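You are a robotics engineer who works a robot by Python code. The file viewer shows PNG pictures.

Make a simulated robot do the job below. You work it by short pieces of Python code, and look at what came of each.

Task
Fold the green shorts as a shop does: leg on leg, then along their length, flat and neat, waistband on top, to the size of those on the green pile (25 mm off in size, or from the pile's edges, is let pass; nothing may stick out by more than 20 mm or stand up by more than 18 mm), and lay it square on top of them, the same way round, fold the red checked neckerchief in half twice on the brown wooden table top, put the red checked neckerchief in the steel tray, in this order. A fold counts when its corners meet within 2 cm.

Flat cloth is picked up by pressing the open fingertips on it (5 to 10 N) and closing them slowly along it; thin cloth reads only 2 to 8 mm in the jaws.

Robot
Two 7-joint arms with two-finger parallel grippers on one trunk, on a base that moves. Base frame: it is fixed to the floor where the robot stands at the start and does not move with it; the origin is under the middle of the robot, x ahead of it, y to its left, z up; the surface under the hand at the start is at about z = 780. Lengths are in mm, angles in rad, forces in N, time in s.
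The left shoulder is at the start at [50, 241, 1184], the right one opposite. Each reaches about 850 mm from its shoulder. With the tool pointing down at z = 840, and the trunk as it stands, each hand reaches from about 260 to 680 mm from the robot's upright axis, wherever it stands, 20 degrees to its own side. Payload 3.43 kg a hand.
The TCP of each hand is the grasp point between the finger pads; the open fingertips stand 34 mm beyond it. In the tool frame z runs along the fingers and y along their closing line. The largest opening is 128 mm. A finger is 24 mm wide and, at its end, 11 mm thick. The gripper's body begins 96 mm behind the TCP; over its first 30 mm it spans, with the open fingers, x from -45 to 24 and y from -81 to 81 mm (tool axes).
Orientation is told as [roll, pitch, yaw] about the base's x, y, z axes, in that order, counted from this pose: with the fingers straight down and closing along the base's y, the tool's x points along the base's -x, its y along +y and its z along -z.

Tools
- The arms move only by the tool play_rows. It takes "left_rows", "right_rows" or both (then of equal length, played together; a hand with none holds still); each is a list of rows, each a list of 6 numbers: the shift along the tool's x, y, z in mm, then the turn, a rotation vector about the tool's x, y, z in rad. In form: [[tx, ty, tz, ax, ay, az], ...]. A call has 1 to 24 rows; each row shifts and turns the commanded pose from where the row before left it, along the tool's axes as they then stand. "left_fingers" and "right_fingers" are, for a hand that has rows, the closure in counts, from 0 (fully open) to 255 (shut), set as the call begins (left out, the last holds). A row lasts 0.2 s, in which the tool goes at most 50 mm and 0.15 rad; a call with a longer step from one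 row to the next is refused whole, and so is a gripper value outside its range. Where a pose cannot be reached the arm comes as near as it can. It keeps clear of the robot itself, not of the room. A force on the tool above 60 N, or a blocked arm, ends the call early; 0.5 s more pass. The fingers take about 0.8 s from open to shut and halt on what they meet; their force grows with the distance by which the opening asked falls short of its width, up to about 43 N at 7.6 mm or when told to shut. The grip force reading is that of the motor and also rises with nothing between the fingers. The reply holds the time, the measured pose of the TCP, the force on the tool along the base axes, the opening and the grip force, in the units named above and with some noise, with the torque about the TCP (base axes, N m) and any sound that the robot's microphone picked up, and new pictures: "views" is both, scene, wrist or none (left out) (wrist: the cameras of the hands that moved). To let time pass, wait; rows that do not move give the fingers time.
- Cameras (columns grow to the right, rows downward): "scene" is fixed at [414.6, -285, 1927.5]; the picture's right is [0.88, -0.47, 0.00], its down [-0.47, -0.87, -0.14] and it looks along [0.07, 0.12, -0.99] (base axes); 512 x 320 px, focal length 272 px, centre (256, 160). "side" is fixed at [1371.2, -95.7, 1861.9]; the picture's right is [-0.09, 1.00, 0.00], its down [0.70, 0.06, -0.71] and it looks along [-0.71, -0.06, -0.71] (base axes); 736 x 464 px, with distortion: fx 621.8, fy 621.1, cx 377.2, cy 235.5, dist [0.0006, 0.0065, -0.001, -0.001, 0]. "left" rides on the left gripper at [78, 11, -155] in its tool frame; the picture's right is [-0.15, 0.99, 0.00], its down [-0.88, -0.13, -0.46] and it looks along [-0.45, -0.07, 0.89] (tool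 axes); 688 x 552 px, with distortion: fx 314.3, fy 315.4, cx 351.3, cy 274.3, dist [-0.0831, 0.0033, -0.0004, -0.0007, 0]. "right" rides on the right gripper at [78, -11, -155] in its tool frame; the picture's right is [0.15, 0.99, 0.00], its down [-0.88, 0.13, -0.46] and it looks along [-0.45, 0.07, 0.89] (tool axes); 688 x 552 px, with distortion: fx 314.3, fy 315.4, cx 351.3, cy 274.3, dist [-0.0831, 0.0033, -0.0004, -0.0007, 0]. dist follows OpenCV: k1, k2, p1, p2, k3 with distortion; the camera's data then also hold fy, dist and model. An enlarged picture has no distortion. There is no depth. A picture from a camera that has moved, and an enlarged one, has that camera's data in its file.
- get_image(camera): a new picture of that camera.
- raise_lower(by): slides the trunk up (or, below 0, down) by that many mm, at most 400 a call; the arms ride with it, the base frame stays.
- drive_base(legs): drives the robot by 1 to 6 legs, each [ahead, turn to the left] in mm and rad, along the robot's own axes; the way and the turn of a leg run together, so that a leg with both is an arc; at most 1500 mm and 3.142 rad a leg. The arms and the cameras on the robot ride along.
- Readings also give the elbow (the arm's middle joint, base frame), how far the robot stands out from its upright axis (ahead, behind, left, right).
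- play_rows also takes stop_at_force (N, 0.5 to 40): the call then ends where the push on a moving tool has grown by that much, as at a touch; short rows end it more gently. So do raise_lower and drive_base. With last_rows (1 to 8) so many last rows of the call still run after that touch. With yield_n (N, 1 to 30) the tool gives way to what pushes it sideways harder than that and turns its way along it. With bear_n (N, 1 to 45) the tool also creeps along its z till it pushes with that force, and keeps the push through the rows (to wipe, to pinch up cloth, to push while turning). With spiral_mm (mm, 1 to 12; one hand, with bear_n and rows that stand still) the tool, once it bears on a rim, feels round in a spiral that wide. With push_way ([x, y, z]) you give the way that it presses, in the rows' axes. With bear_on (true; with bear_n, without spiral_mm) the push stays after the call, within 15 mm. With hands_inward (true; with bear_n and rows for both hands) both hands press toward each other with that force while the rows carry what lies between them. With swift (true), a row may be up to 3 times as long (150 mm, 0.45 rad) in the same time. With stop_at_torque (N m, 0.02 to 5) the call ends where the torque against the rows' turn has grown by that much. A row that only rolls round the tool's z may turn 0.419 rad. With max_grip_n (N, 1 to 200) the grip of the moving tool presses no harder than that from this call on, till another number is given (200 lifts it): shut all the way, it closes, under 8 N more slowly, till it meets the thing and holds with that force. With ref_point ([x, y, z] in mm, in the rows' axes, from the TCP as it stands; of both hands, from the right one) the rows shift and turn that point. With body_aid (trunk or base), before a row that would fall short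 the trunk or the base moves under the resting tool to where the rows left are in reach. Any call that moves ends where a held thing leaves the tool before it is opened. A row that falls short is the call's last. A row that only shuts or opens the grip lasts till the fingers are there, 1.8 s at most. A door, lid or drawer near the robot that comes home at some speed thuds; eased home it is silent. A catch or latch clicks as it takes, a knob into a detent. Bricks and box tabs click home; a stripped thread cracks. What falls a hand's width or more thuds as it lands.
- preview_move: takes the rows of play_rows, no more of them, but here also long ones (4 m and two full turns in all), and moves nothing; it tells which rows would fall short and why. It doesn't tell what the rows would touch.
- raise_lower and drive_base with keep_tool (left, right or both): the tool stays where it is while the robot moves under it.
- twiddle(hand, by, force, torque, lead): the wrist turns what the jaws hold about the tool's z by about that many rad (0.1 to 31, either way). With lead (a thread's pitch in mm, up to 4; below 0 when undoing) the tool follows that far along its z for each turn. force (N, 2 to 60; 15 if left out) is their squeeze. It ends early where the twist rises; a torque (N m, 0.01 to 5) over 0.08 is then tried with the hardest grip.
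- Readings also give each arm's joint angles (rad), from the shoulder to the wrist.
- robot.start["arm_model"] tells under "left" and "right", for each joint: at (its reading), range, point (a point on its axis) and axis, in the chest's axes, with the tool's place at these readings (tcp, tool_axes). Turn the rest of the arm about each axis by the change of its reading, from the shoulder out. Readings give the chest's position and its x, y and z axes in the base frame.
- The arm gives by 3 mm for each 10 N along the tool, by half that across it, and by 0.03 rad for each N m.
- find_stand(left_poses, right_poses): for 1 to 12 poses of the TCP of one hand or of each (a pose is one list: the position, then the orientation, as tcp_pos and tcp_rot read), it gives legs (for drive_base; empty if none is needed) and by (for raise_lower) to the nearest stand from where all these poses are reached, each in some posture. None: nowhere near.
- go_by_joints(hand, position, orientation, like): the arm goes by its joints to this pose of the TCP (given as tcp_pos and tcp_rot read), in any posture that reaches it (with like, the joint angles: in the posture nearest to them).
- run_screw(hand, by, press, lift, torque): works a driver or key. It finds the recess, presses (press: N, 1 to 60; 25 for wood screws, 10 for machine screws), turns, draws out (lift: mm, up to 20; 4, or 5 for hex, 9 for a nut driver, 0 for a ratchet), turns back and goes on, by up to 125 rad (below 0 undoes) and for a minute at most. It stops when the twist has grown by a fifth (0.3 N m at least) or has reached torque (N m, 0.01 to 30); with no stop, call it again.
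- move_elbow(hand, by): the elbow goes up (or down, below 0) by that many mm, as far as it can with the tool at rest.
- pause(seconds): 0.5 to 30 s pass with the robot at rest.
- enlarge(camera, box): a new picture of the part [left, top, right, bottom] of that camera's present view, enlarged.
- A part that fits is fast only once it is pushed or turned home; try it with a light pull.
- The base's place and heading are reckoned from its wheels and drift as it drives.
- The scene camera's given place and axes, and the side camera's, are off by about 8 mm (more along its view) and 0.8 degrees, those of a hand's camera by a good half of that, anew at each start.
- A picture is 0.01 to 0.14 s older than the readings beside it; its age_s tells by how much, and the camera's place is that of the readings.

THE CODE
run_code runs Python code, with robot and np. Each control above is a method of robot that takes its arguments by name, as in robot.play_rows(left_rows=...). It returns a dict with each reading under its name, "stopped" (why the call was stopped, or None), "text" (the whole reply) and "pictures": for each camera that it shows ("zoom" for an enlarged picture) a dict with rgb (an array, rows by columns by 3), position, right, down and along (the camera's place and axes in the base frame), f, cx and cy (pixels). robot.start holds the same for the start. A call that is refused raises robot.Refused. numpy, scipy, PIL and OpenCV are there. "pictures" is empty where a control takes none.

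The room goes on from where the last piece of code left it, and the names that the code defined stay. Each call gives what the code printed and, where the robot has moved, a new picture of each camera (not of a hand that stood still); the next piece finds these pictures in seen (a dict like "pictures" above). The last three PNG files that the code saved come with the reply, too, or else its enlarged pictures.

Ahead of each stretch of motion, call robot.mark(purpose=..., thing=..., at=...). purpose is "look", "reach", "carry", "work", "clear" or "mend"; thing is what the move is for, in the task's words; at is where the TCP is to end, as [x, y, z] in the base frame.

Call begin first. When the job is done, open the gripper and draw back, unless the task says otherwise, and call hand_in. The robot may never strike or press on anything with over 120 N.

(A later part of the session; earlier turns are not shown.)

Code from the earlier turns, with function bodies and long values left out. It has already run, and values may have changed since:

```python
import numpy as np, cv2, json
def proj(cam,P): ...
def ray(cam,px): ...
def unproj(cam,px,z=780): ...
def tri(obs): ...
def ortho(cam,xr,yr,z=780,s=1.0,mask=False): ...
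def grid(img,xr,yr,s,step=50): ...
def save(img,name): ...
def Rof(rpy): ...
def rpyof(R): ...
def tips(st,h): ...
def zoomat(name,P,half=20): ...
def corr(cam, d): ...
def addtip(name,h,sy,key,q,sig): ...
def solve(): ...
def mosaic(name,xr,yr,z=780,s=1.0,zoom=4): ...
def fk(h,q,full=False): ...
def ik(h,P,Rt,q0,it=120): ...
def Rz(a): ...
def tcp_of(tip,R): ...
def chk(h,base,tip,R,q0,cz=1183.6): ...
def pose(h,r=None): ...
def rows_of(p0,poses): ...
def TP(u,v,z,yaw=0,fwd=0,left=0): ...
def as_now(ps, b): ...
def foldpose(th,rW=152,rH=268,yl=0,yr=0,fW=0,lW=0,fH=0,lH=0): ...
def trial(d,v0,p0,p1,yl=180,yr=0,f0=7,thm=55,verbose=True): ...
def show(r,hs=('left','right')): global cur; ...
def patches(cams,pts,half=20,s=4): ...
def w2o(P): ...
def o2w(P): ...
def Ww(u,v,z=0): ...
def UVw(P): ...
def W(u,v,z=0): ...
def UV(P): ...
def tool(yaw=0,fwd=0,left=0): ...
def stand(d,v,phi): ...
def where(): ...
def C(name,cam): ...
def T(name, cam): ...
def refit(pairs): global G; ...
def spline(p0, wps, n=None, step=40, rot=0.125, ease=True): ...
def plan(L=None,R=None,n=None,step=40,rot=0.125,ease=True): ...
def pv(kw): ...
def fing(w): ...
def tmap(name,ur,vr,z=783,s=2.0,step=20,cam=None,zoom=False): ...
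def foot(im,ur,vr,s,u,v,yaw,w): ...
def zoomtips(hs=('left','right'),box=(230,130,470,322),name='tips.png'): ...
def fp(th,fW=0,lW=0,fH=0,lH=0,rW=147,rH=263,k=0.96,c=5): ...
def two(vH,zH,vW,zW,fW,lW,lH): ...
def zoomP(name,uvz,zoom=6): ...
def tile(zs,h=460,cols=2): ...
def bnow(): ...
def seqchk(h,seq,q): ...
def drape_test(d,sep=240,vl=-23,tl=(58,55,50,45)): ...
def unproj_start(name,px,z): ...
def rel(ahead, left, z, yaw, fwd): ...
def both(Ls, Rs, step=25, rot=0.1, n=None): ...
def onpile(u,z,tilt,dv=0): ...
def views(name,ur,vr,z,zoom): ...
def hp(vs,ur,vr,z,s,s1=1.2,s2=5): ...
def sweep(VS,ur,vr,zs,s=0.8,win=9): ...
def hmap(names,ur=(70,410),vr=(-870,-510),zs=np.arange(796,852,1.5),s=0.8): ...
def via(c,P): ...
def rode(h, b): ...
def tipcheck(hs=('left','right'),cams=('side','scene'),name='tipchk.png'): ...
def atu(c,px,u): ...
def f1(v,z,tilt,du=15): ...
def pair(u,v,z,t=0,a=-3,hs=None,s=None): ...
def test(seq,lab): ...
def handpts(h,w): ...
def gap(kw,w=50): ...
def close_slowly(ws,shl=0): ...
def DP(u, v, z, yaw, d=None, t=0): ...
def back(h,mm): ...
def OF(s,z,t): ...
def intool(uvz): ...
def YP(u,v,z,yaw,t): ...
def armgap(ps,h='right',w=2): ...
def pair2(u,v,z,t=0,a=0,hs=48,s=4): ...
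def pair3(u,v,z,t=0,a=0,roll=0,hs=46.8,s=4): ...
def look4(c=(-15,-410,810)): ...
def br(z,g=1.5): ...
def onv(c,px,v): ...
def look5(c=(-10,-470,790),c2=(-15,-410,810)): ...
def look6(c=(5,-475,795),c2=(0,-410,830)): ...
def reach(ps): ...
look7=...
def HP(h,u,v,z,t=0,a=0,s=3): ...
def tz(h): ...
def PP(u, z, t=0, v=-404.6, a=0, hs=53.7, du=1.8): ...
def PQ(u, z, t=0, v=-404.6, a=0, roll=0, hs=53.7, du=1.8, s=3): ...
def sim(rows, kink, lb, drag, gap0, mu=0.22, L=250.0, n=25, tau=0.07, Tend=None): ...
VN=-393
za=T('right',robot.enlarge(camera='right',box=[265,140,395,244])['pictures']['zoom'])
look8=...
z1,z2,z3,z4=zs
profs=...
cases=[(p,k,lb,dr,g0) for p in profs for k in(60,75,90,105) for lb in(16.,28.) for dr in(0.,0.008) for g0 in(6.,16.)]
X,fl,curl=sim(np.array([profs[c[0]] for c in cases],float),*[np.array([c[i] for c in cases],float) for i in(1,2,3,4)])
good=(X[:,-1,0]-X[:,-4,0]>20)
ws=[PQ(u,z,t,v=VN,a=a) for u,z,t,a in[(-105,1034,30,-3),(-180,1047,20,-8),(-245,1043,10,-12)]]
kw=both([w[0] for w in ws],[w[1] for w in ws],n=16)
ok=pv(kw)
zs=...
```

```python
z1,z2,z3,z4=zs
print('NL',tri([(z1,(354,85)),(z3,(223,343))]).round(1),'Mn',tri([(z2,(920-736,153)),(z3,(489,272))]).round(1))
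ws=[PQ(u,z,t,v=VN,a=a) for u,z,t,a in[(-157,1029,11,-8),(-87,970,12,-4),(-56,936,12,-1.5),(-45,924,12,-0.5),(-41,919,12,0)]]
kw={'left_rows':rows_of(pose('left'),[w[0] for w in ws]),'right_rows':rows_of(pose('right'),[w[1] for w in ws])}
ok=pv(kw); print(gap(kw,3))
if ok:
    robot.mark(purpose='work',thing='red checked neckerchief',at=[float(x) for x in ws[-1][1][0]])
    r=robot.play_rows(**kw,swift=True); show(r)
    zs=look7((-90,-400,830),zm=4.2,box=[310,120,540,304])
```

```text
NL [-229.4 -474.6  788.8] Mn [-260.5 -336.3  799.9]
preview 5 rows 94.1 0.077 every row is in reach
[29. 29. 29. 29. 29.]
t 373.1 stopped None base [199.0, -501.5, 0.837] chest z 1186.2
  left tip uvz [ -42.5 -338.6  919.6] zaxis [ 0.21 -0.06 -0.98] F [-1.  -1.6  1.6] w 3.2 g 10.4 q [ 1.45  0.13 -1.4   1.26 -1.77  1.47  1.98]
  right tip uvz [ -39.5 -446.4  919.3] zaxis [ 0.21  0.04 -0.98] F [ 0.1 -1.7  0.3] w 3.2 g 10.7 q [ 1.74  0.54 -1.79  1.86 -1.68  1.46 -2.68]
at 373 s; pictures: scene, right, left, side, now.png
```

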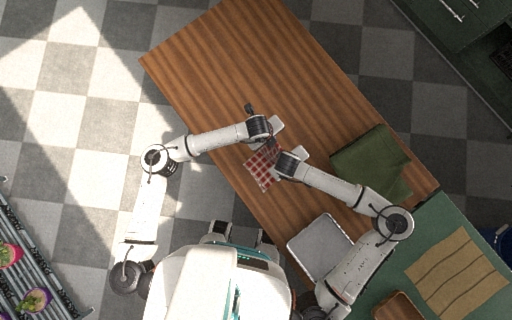

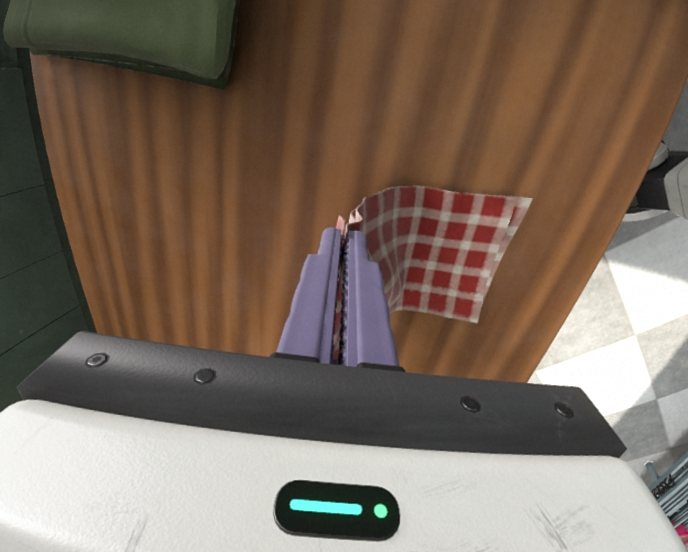

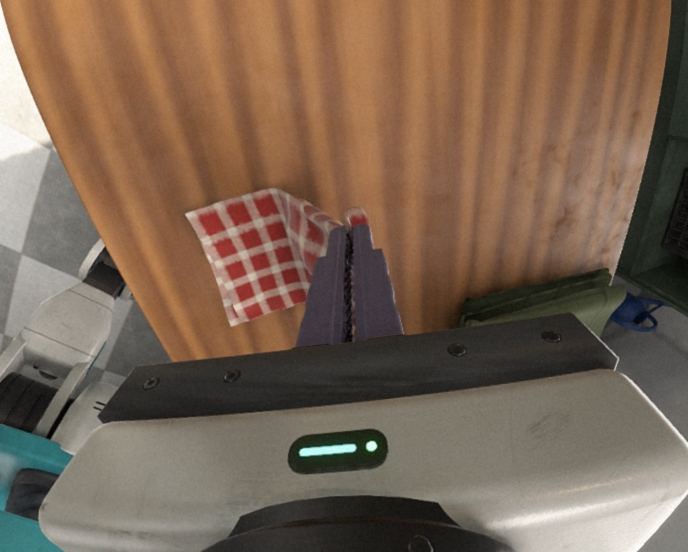

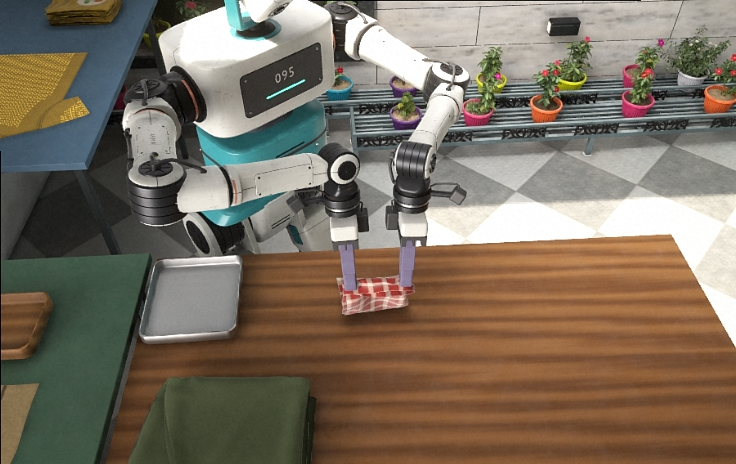

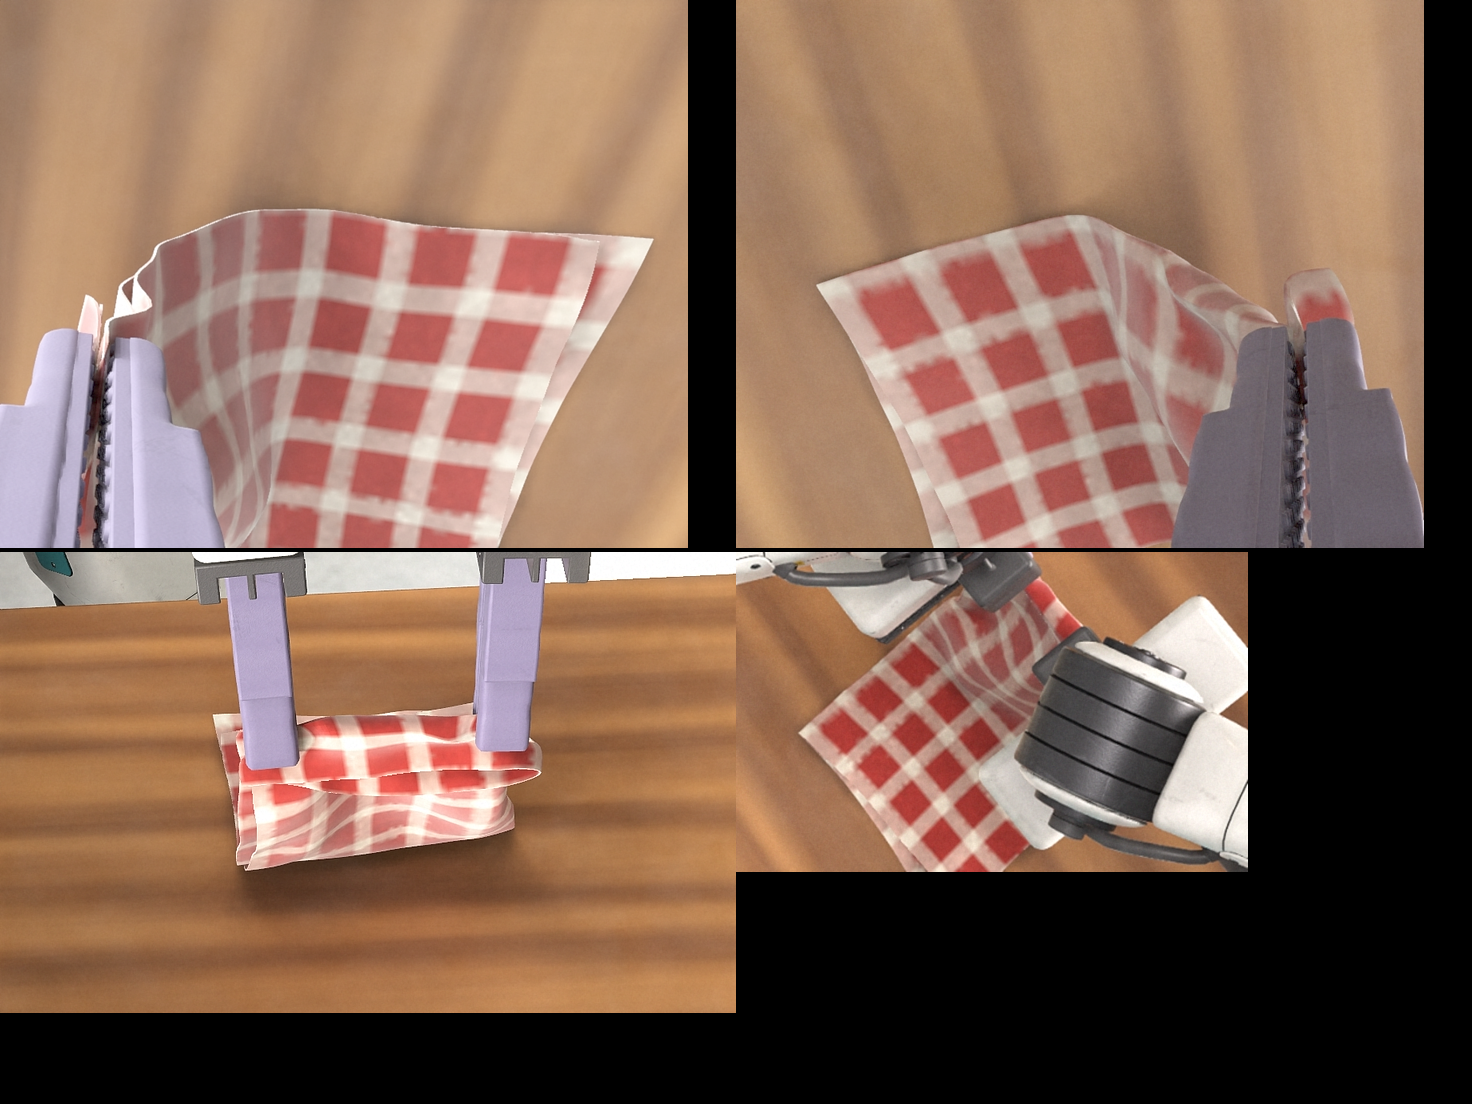

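```python
z1,z2,z3,z4=zs
print('NL',unproj(z1,(653,239),780).round(1),'NR',unproj(z1,(598,241),781).round(1),'Mn',unproj(z2,(817-736,285),783).round(1))
zr=T('right',robot.enlarge(camera='right',box=[385,160,545,288])['pictures']['zoom'])
A=ortho(za,(-130,30),(-490,-390),781,5.0); B=ortho(zr,(-200,-40),(-490,-390),781,5.0)
save(np.hstack([grid(A,(-130,30),(-490,-390),5.0,20),grid(B,(-200,-40),(-490,-390),5.0,20)]),'now.png')
def prof(cam,us,v):
    px=proj(cam,np.array([[u,v,781] for u in us])).astype(np.float32); g=cv2.remap(cam['rgb'][...,1],px[None,:,0],px[None,:,1],cv2.INTER_LINEAR)[0].astype(float)
    m=(np.percentile(g,10)+np.percentile(g,90))/2; s=g>m; return us[1:][s[1:]!=s[:-1]].round(1)
for v in(-452,-422): print('L',v,prof(za,np.arange(-105,12,0.25),v))
for v in(-456,-426): print('R',v,prof(zr,np.arange(-180,-55,0.25),v))
```

```text
NL [-186.7 -475.7  780. ] NR [-170.7 -471.9  781. ] Mn [-183.  -330.6  783. ]
L -452 [-102.   -96.8  -93.   -83.2  -62.5  -52.8  -34.2  -24.5   -5. ]
L -422 [-76.2 -74.5 -67.  -57.2 -40.2 -30.  -10.8]
R -456 [-176.5 -173.5 -163.8 -144.2 -134.5 -114.8 -105.8  -85.8  -78.8  -61.   -57.2]
R -426 [-164.  -145.2 -136.  -116.8 -108.2  -88.5  -81.5  -65. ]
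at 373 s; pictures: now.png
```

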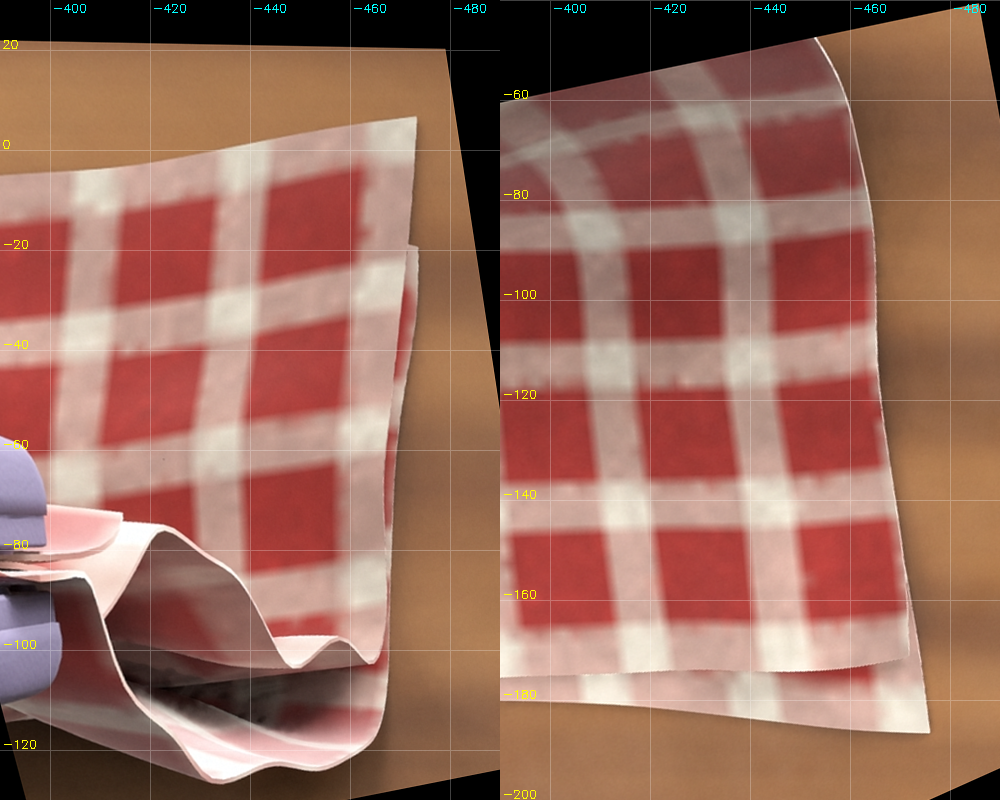

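```python
ws=[PQ(u,z,t,v=VN,a=a,roll=ro) for u,z,t,a,ro in[(-100,965,12,-6,1.5),(-155,1003,11,-15,4.5),(-183,1014,10,-20,6)]]
kw=both([w[0] for w in ws],[w[1] for w in ws],n=14); ok=pv(kw); print(gap(kw,3))
if ok:
    robot.mark(purpose='mend',thing='red checked neckerchief',at=[float(x) for x in ws[-1][1][0]])
    r=robot.play_rows(**kw); show(r)
    zs=look8((-180,-400,840),[300,135,440,247])
```

```text
preview 14 rows 16.9 0.038 every row is in reach
[29. 29. 29. 29. 29. 29. 29. 29. 29. 29. 29. 29. 29. 29.]
t 376.4 stopped None base [199.0, -501.5, 0.837] chest z 1183.5
  left tip uvz [-166.5 -342.7 1008.3] zaxis [ 0.11 -0.21 -0.97] F [-0.4 -1.1  1.2] w 3.2 g 10.0 q [ 1.52  0.43 -1.23  1.66 -1.46  1.69  1.76]
  right tip uvz [-199.5 -444.2 1020. ] zaxis [ 0.14 -0.11 -0.98] F [ 2.2 -1.9 -0.2] w 3.2 g 9.6 q [ 1.94  0.18 -1.6   1.82 -1.24  1.69 -2.05]
at 377 s; pictures: scene, right, left, side, now.png
```

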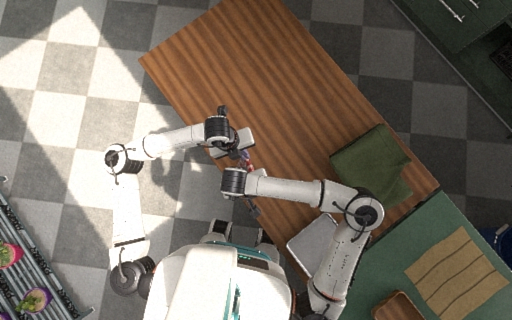

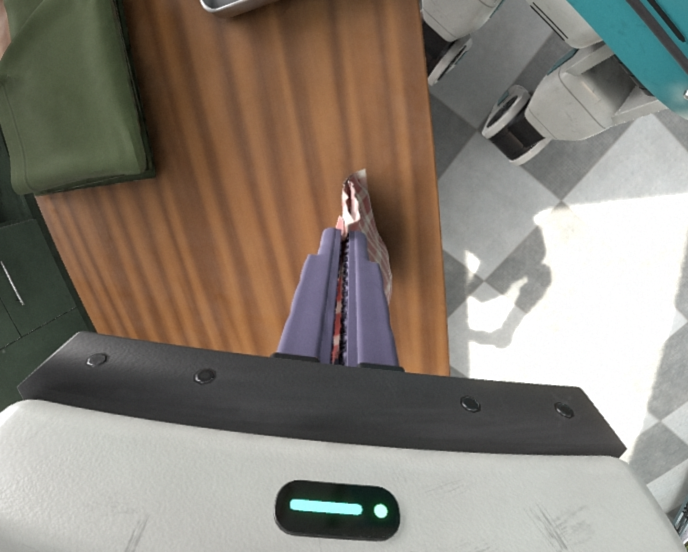

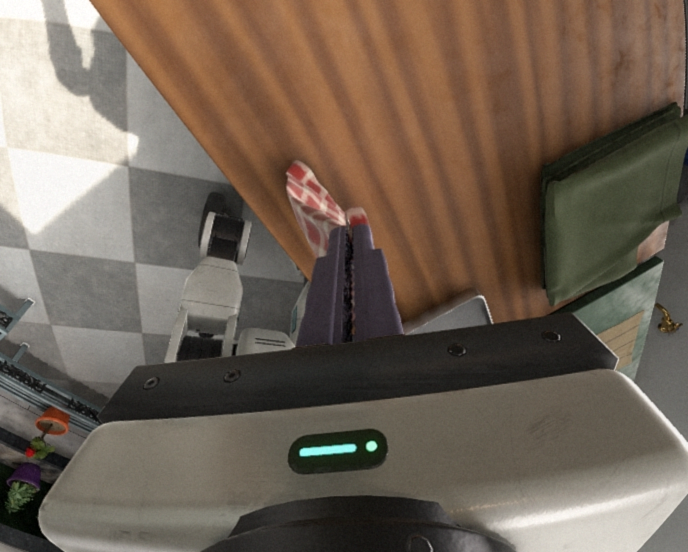

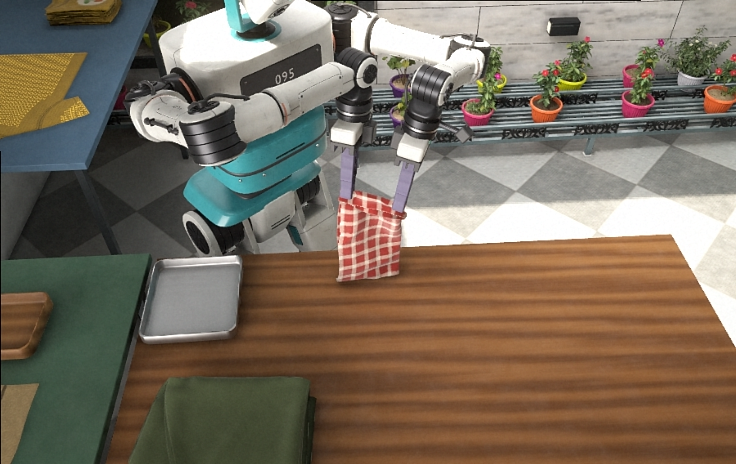

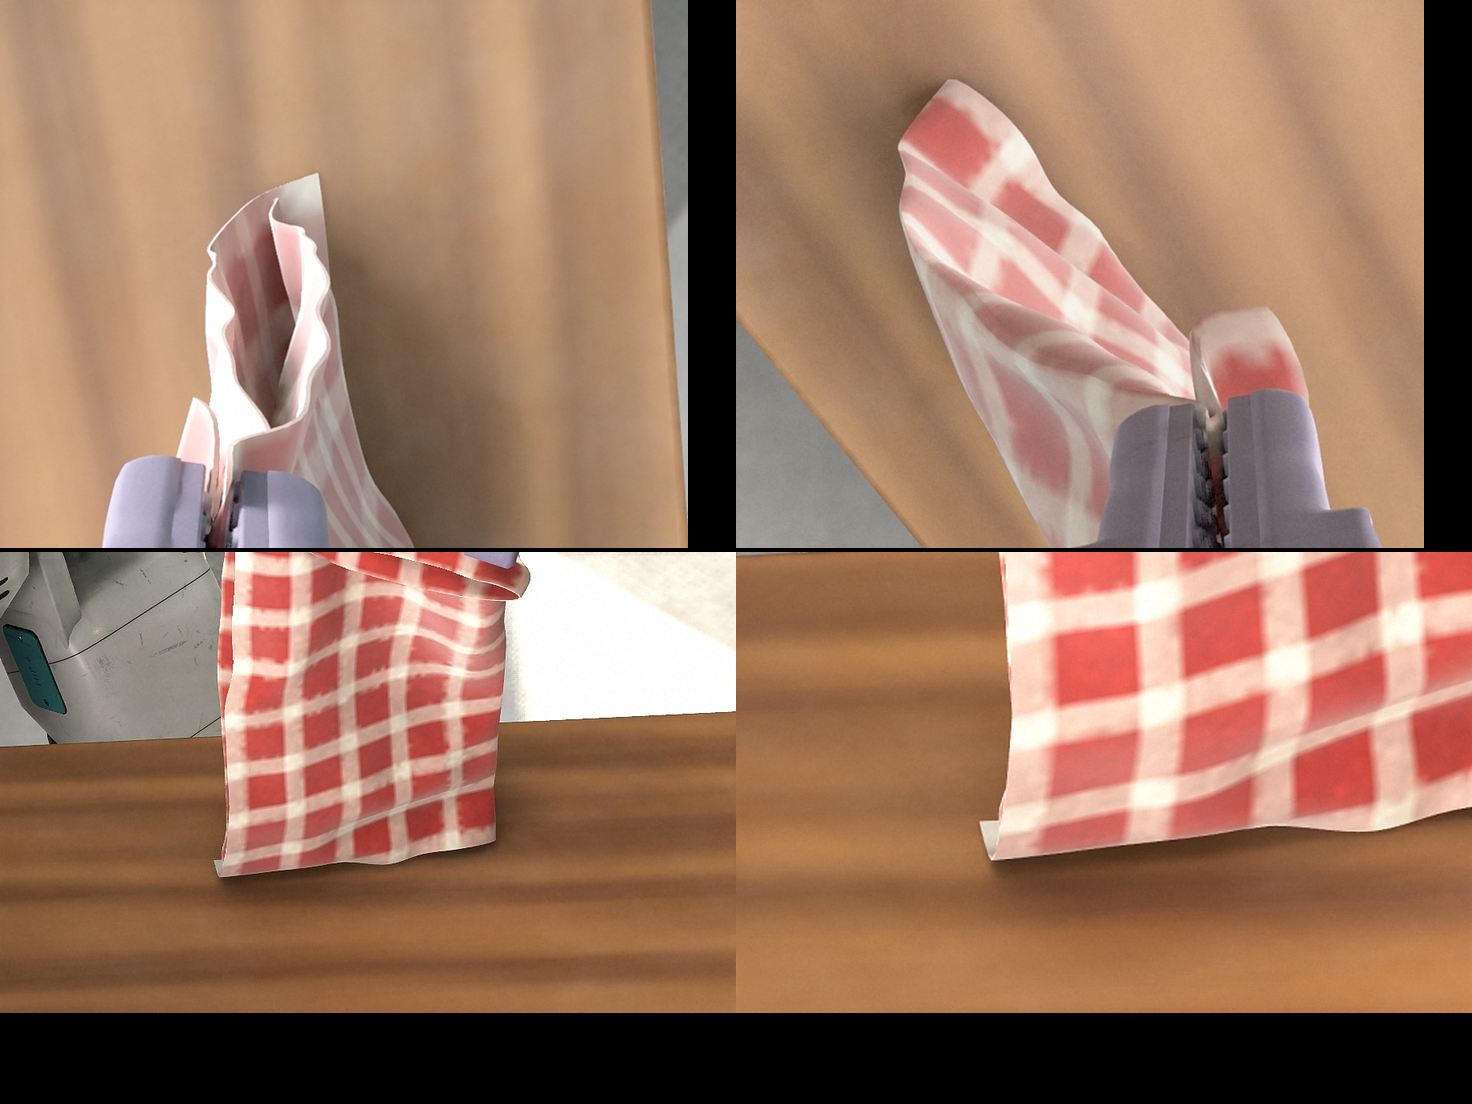

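```python
z1,z2,z3,z4=zs
print('NL',unproj(z1,(318,173),780).round(1),'NR',unproj(z1,(276,199),786).round(1),'Mn',tri([(z2,(951-736,80)),(z3,(495,289))]).round(1))
ws=[PQ(-189,1026,10,v=VN,a=-20,roll=0)]
kw=both([w[0] for w in ws],[w[1] for w in ws],n=5); ok=pv(kw)
if ok:
    r=robot.play_rows(**kw); show(r)
    zs=look8((-185,-400,840),[300,135,440,247])
```

```text
NL [-188.8 -476.2  780. ] NR [-177.2 -471.7  786. ] Mn [-190.8 -336.1  779.3]
preview 5 rows 4.8 0.025 every row is in reach
t 378.6 stopped None base [199.0, -501.5, 0.837] chest z 1183.5
  left tip uvz [-172.6 -341.9 1025.9] zaxis [ 0.14 -0.11 -0.98] F [-0.3 -1.1  1.3] w 3.2 g 10.5 q [ 1.58  0.43 -1.24  1.74 -1.5   1.72  1.83]
  right tip uvz [-204.9 -444.1 1026.5] zaxis [ 0.18 -0.02 -0.98] F [ 1.9 -1.2 -0.6] w 3.2 g 10.1 q [ 1.97  0.21 -1.58  1.92 -1.29  1.65 -1.96]
at 379 s; pictures: scene, right, left, side, now.png
```

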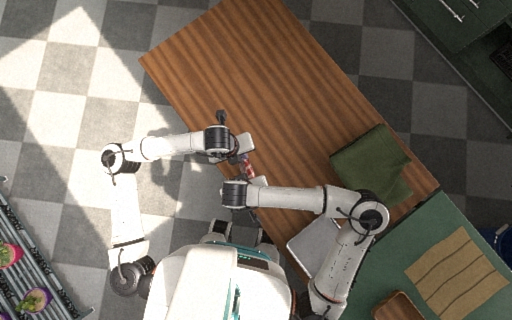

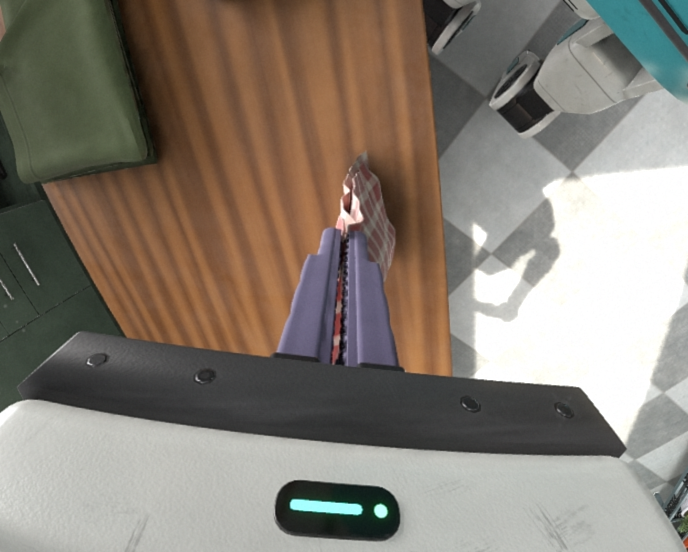

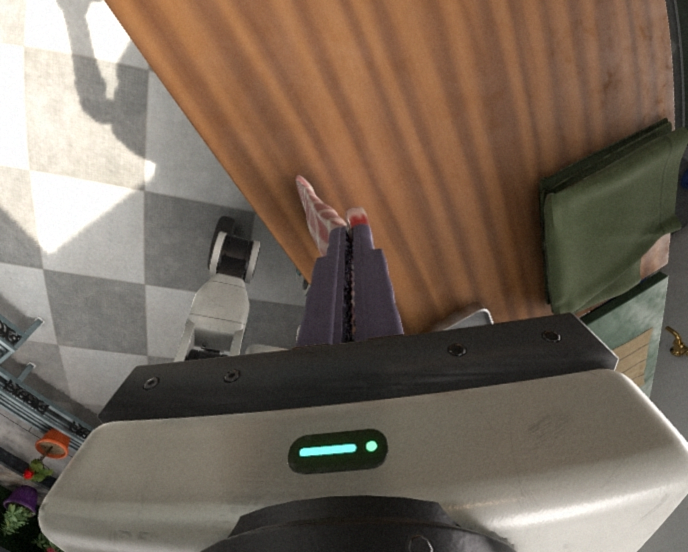

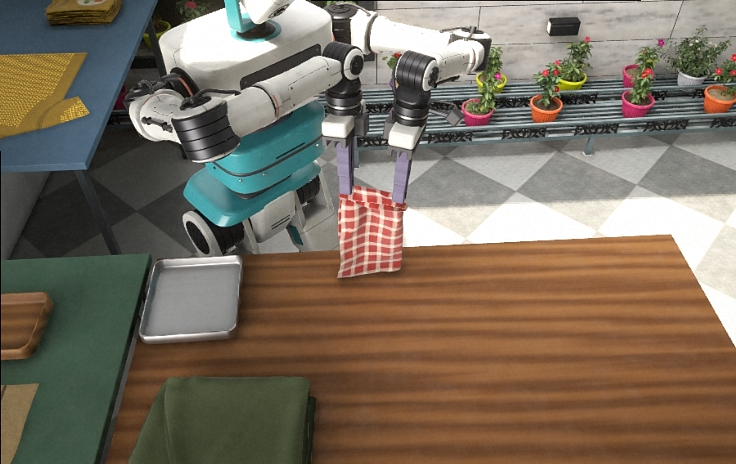

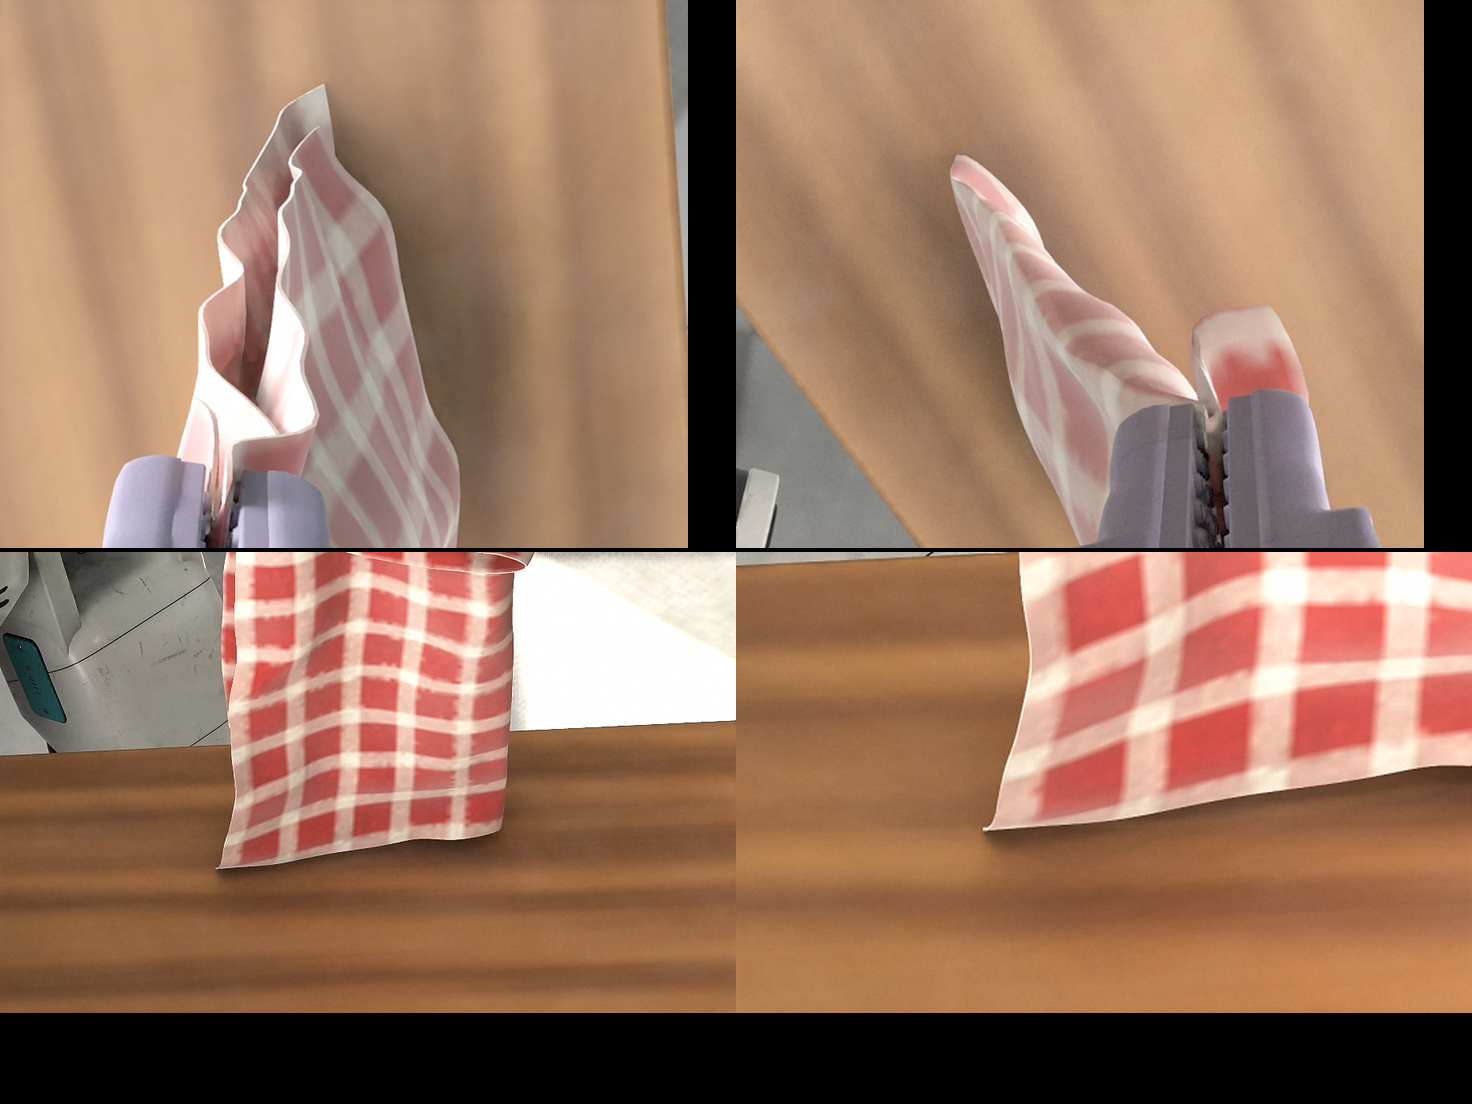

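```python
z1,z2,z3,z4=zs
print('NL',unproj(z1,(324,85),780).round(1),'NR',unproj(z1,(318,128),790).round(1),'Mn',tri([(z2,(958-736,155)),(z3,(500,277))]).round(1))
ws=[PQ(-187,1022,10,v=VN,a=-18,roll=-6),PQ(-168,1011,10,v=VN-2,a=-10,roll=-18)]
kw=both([w[0] for w in ws],[w[1] for w in ws],n=8); ok=pv(kw); print(gap(kw,3))
if ok:
    robot.mark(purpose='work',thing='red checked neckerchief',at=[float(x) for x in ws[-1][1][0]])
    r=robot.play_rows(**kw); show(r)
    zs=look8((-180,-400,840),[300,95,460,223])
```

```text
NL [-190.1 -475.3  780. ] NR [-188.3 -466.   790. ] Mn [-200.  -332.7  785. ]
preview 8 rows 7.4 0.057 every row is in reach
[29. 29. 29. 29. 30. 30. 30. 29.]
t 381.3 stopped None base [199.0, -501.5, 0.837] chest z 1183.2
  left tip uvz [-160.6 -344.  1027.8] zaxis [ 0.22  0.22 -0.95] F [-2.  -2.2  2.5] w 3.2 g 10.5 q [ 1.75  0.31 -1.43  1.86 -1.67  1.73  2.19]
  right tip uvz [-176.2 -445.7  994. ] zaxis [ 0.24  0.32 -0.92] F [ 0.4  0.9 -1.4] w 3.2 g 10.7 q [ 1.94  0.45 -1.66  2.31 -1.68  1.42 -1.92]
at 381 s; pictures: scene, right, left, side, now.png
```

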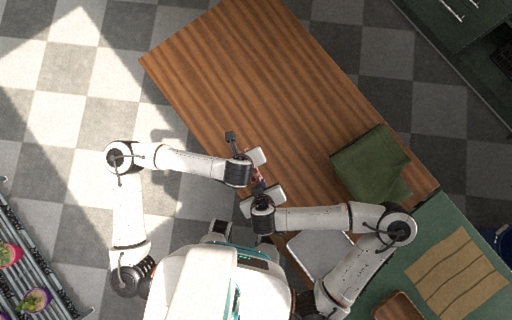

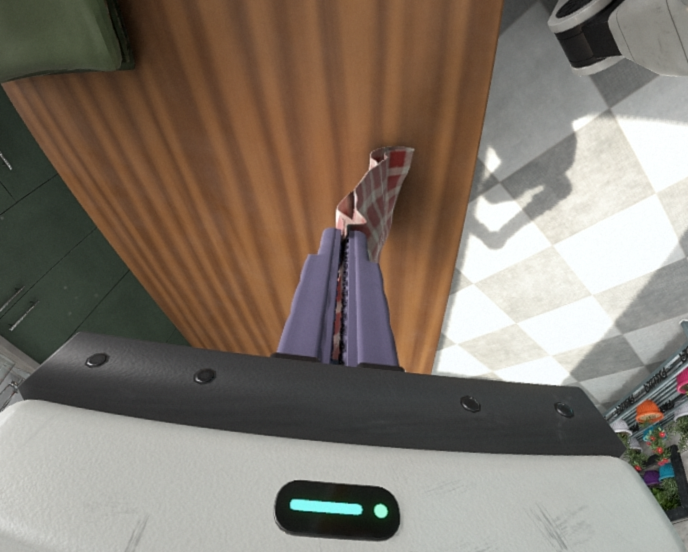

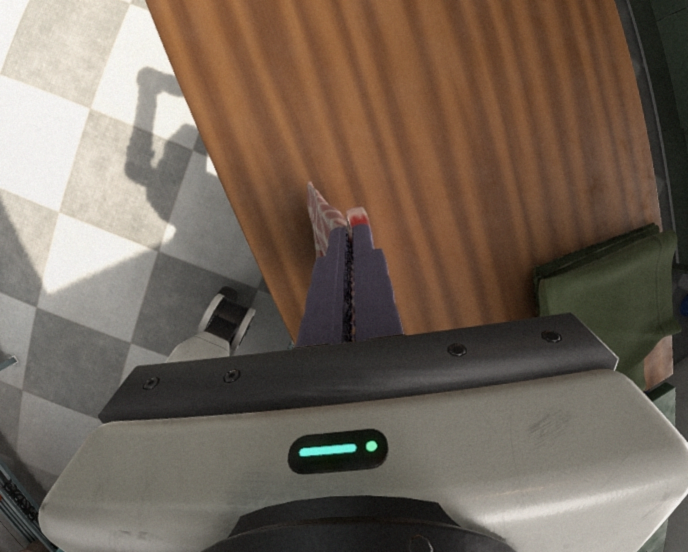

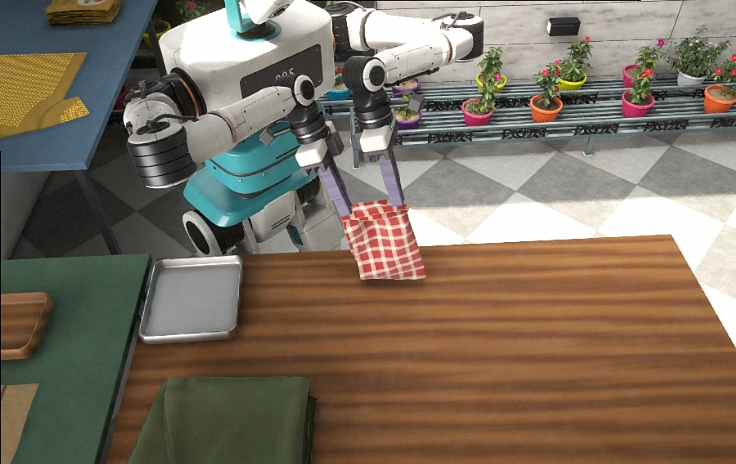

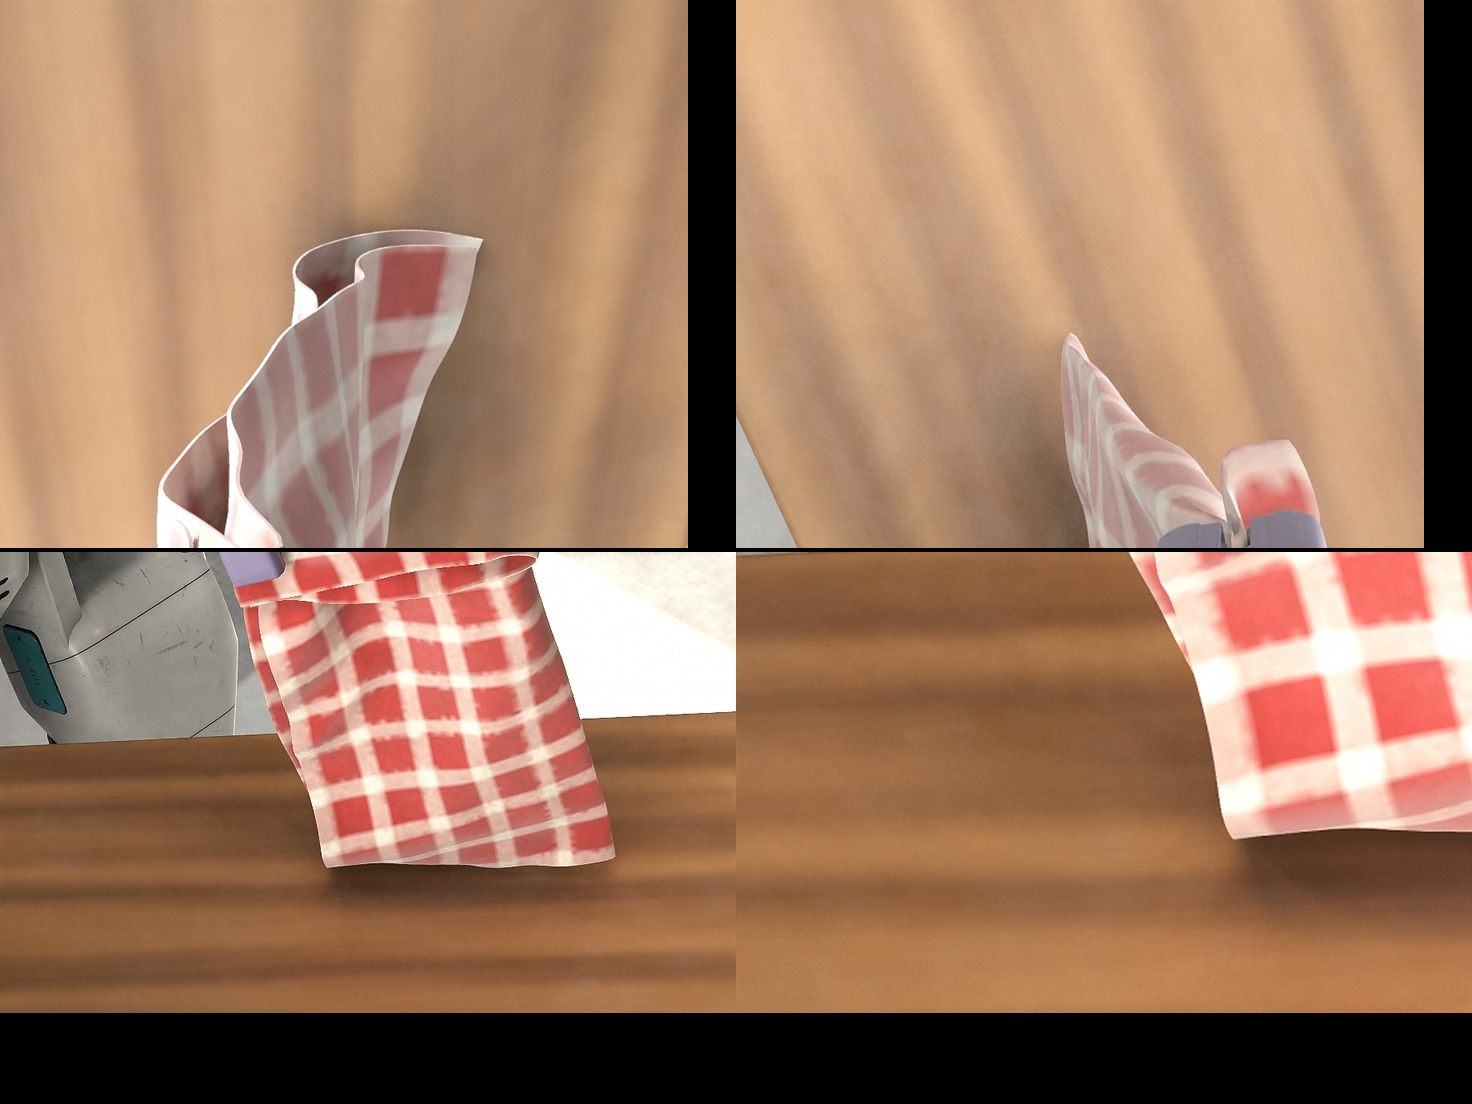

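```python
z1,z2,z3,z4=zs
print('NL',unproj(z1,(483,239),780).round(1),'NR',unproj(z1,(477,248),781).round(1),'Mn',tri([(z2,(1071-736,333)),(z3,(615,305))]).round(1))
for u,z,t,v in[(-30,905,12,-362),(-10,880,15,-362),(-120,795,48,-362),(-150,795,45,-362),(-160,782,0,-362)]:
    print(u,z,t,v,reach(PQ(u,z,t,v=v)))
```

```text
NL [-206.1 -413.5  780. ] NR [-204.7 -411.3  781. ] Mn [-163.  -277.4  794.4]
-30 905 12 -362 ['ok', 'ok']
-10 880 15 -362 ['ok', 'ok']
-120 795 48 -362 ['ok', 'ok']
-150 795 45 -362 ['ok', 'ok']
-160 782 0 -362 ['ok', 'ok']
at 381 s; pictures: scene, side
```

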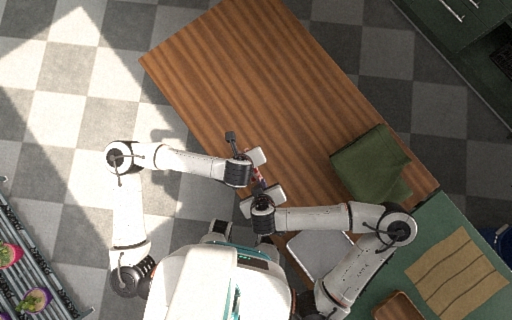

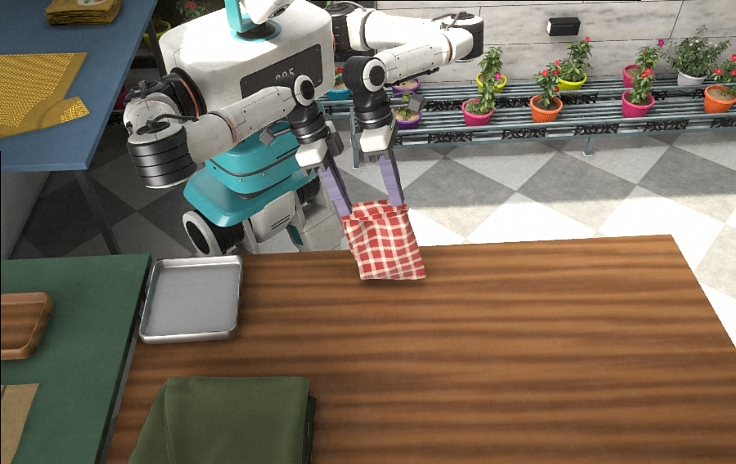

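```python
ws=[PQ(u,z,t,v=v,a=a,roll=ro) for u,z,t,ro,a,v in[(-127,1004,10,-17,-8,-391),(-94,979,10.5,-12.5,-6,-379),(-65,952,11,-7.5,-4,-367),(-44,929,12,-3.5,-2,-358),(-30,913,12.5,-1,-1,-353),(-22,902,13,0,0,-351)]]
kw={'left_rows':rows_of(pose('left'),[w[0] for w in ws]),'right_rows':rows_of(pose('right'),[w[1] for w in ws])}
ok=pv(kw); print(gap(kw,3))
if ok:
    robot.mark(purpose='work',thing='red checked neckerchief',at=[float(x) for x in ws[-1][1][0]])
    r=robot.play_rows(**kw); show(r)
    zs=look7((-90,-350,830),zm=4.2,box=[320,120,570,320])
```

```text
preview 6 rows 45.4 0.094 every row is in reach
[29. 29. 29. 29. 29. 29.]
t 383.1 stopped None base [199.0, -501.5, 0.837] chest z 1184.1
  left tip uvz [ -24.  -298.6  900.9] zaxis [ 0.22 -0.06 -0.97] F [-1.6 -0.6  2.5] w 3.2 g 11.0 q [ 1.47  0.12 -1.46  1.1  -1.71  1.38  1.81]
  right tip uvz [ -19.6 -405.   901.5] zaxis [ 0.23  0.05 -0.97] F [-0.5 -1.4 -1.1] w 3.2 g 10.7 q [ 1.75  0.42 -1.86  1.67 -1.66  1.38 -2.75]
at 383 s; pictures: scene, right, left, side, now.png
```

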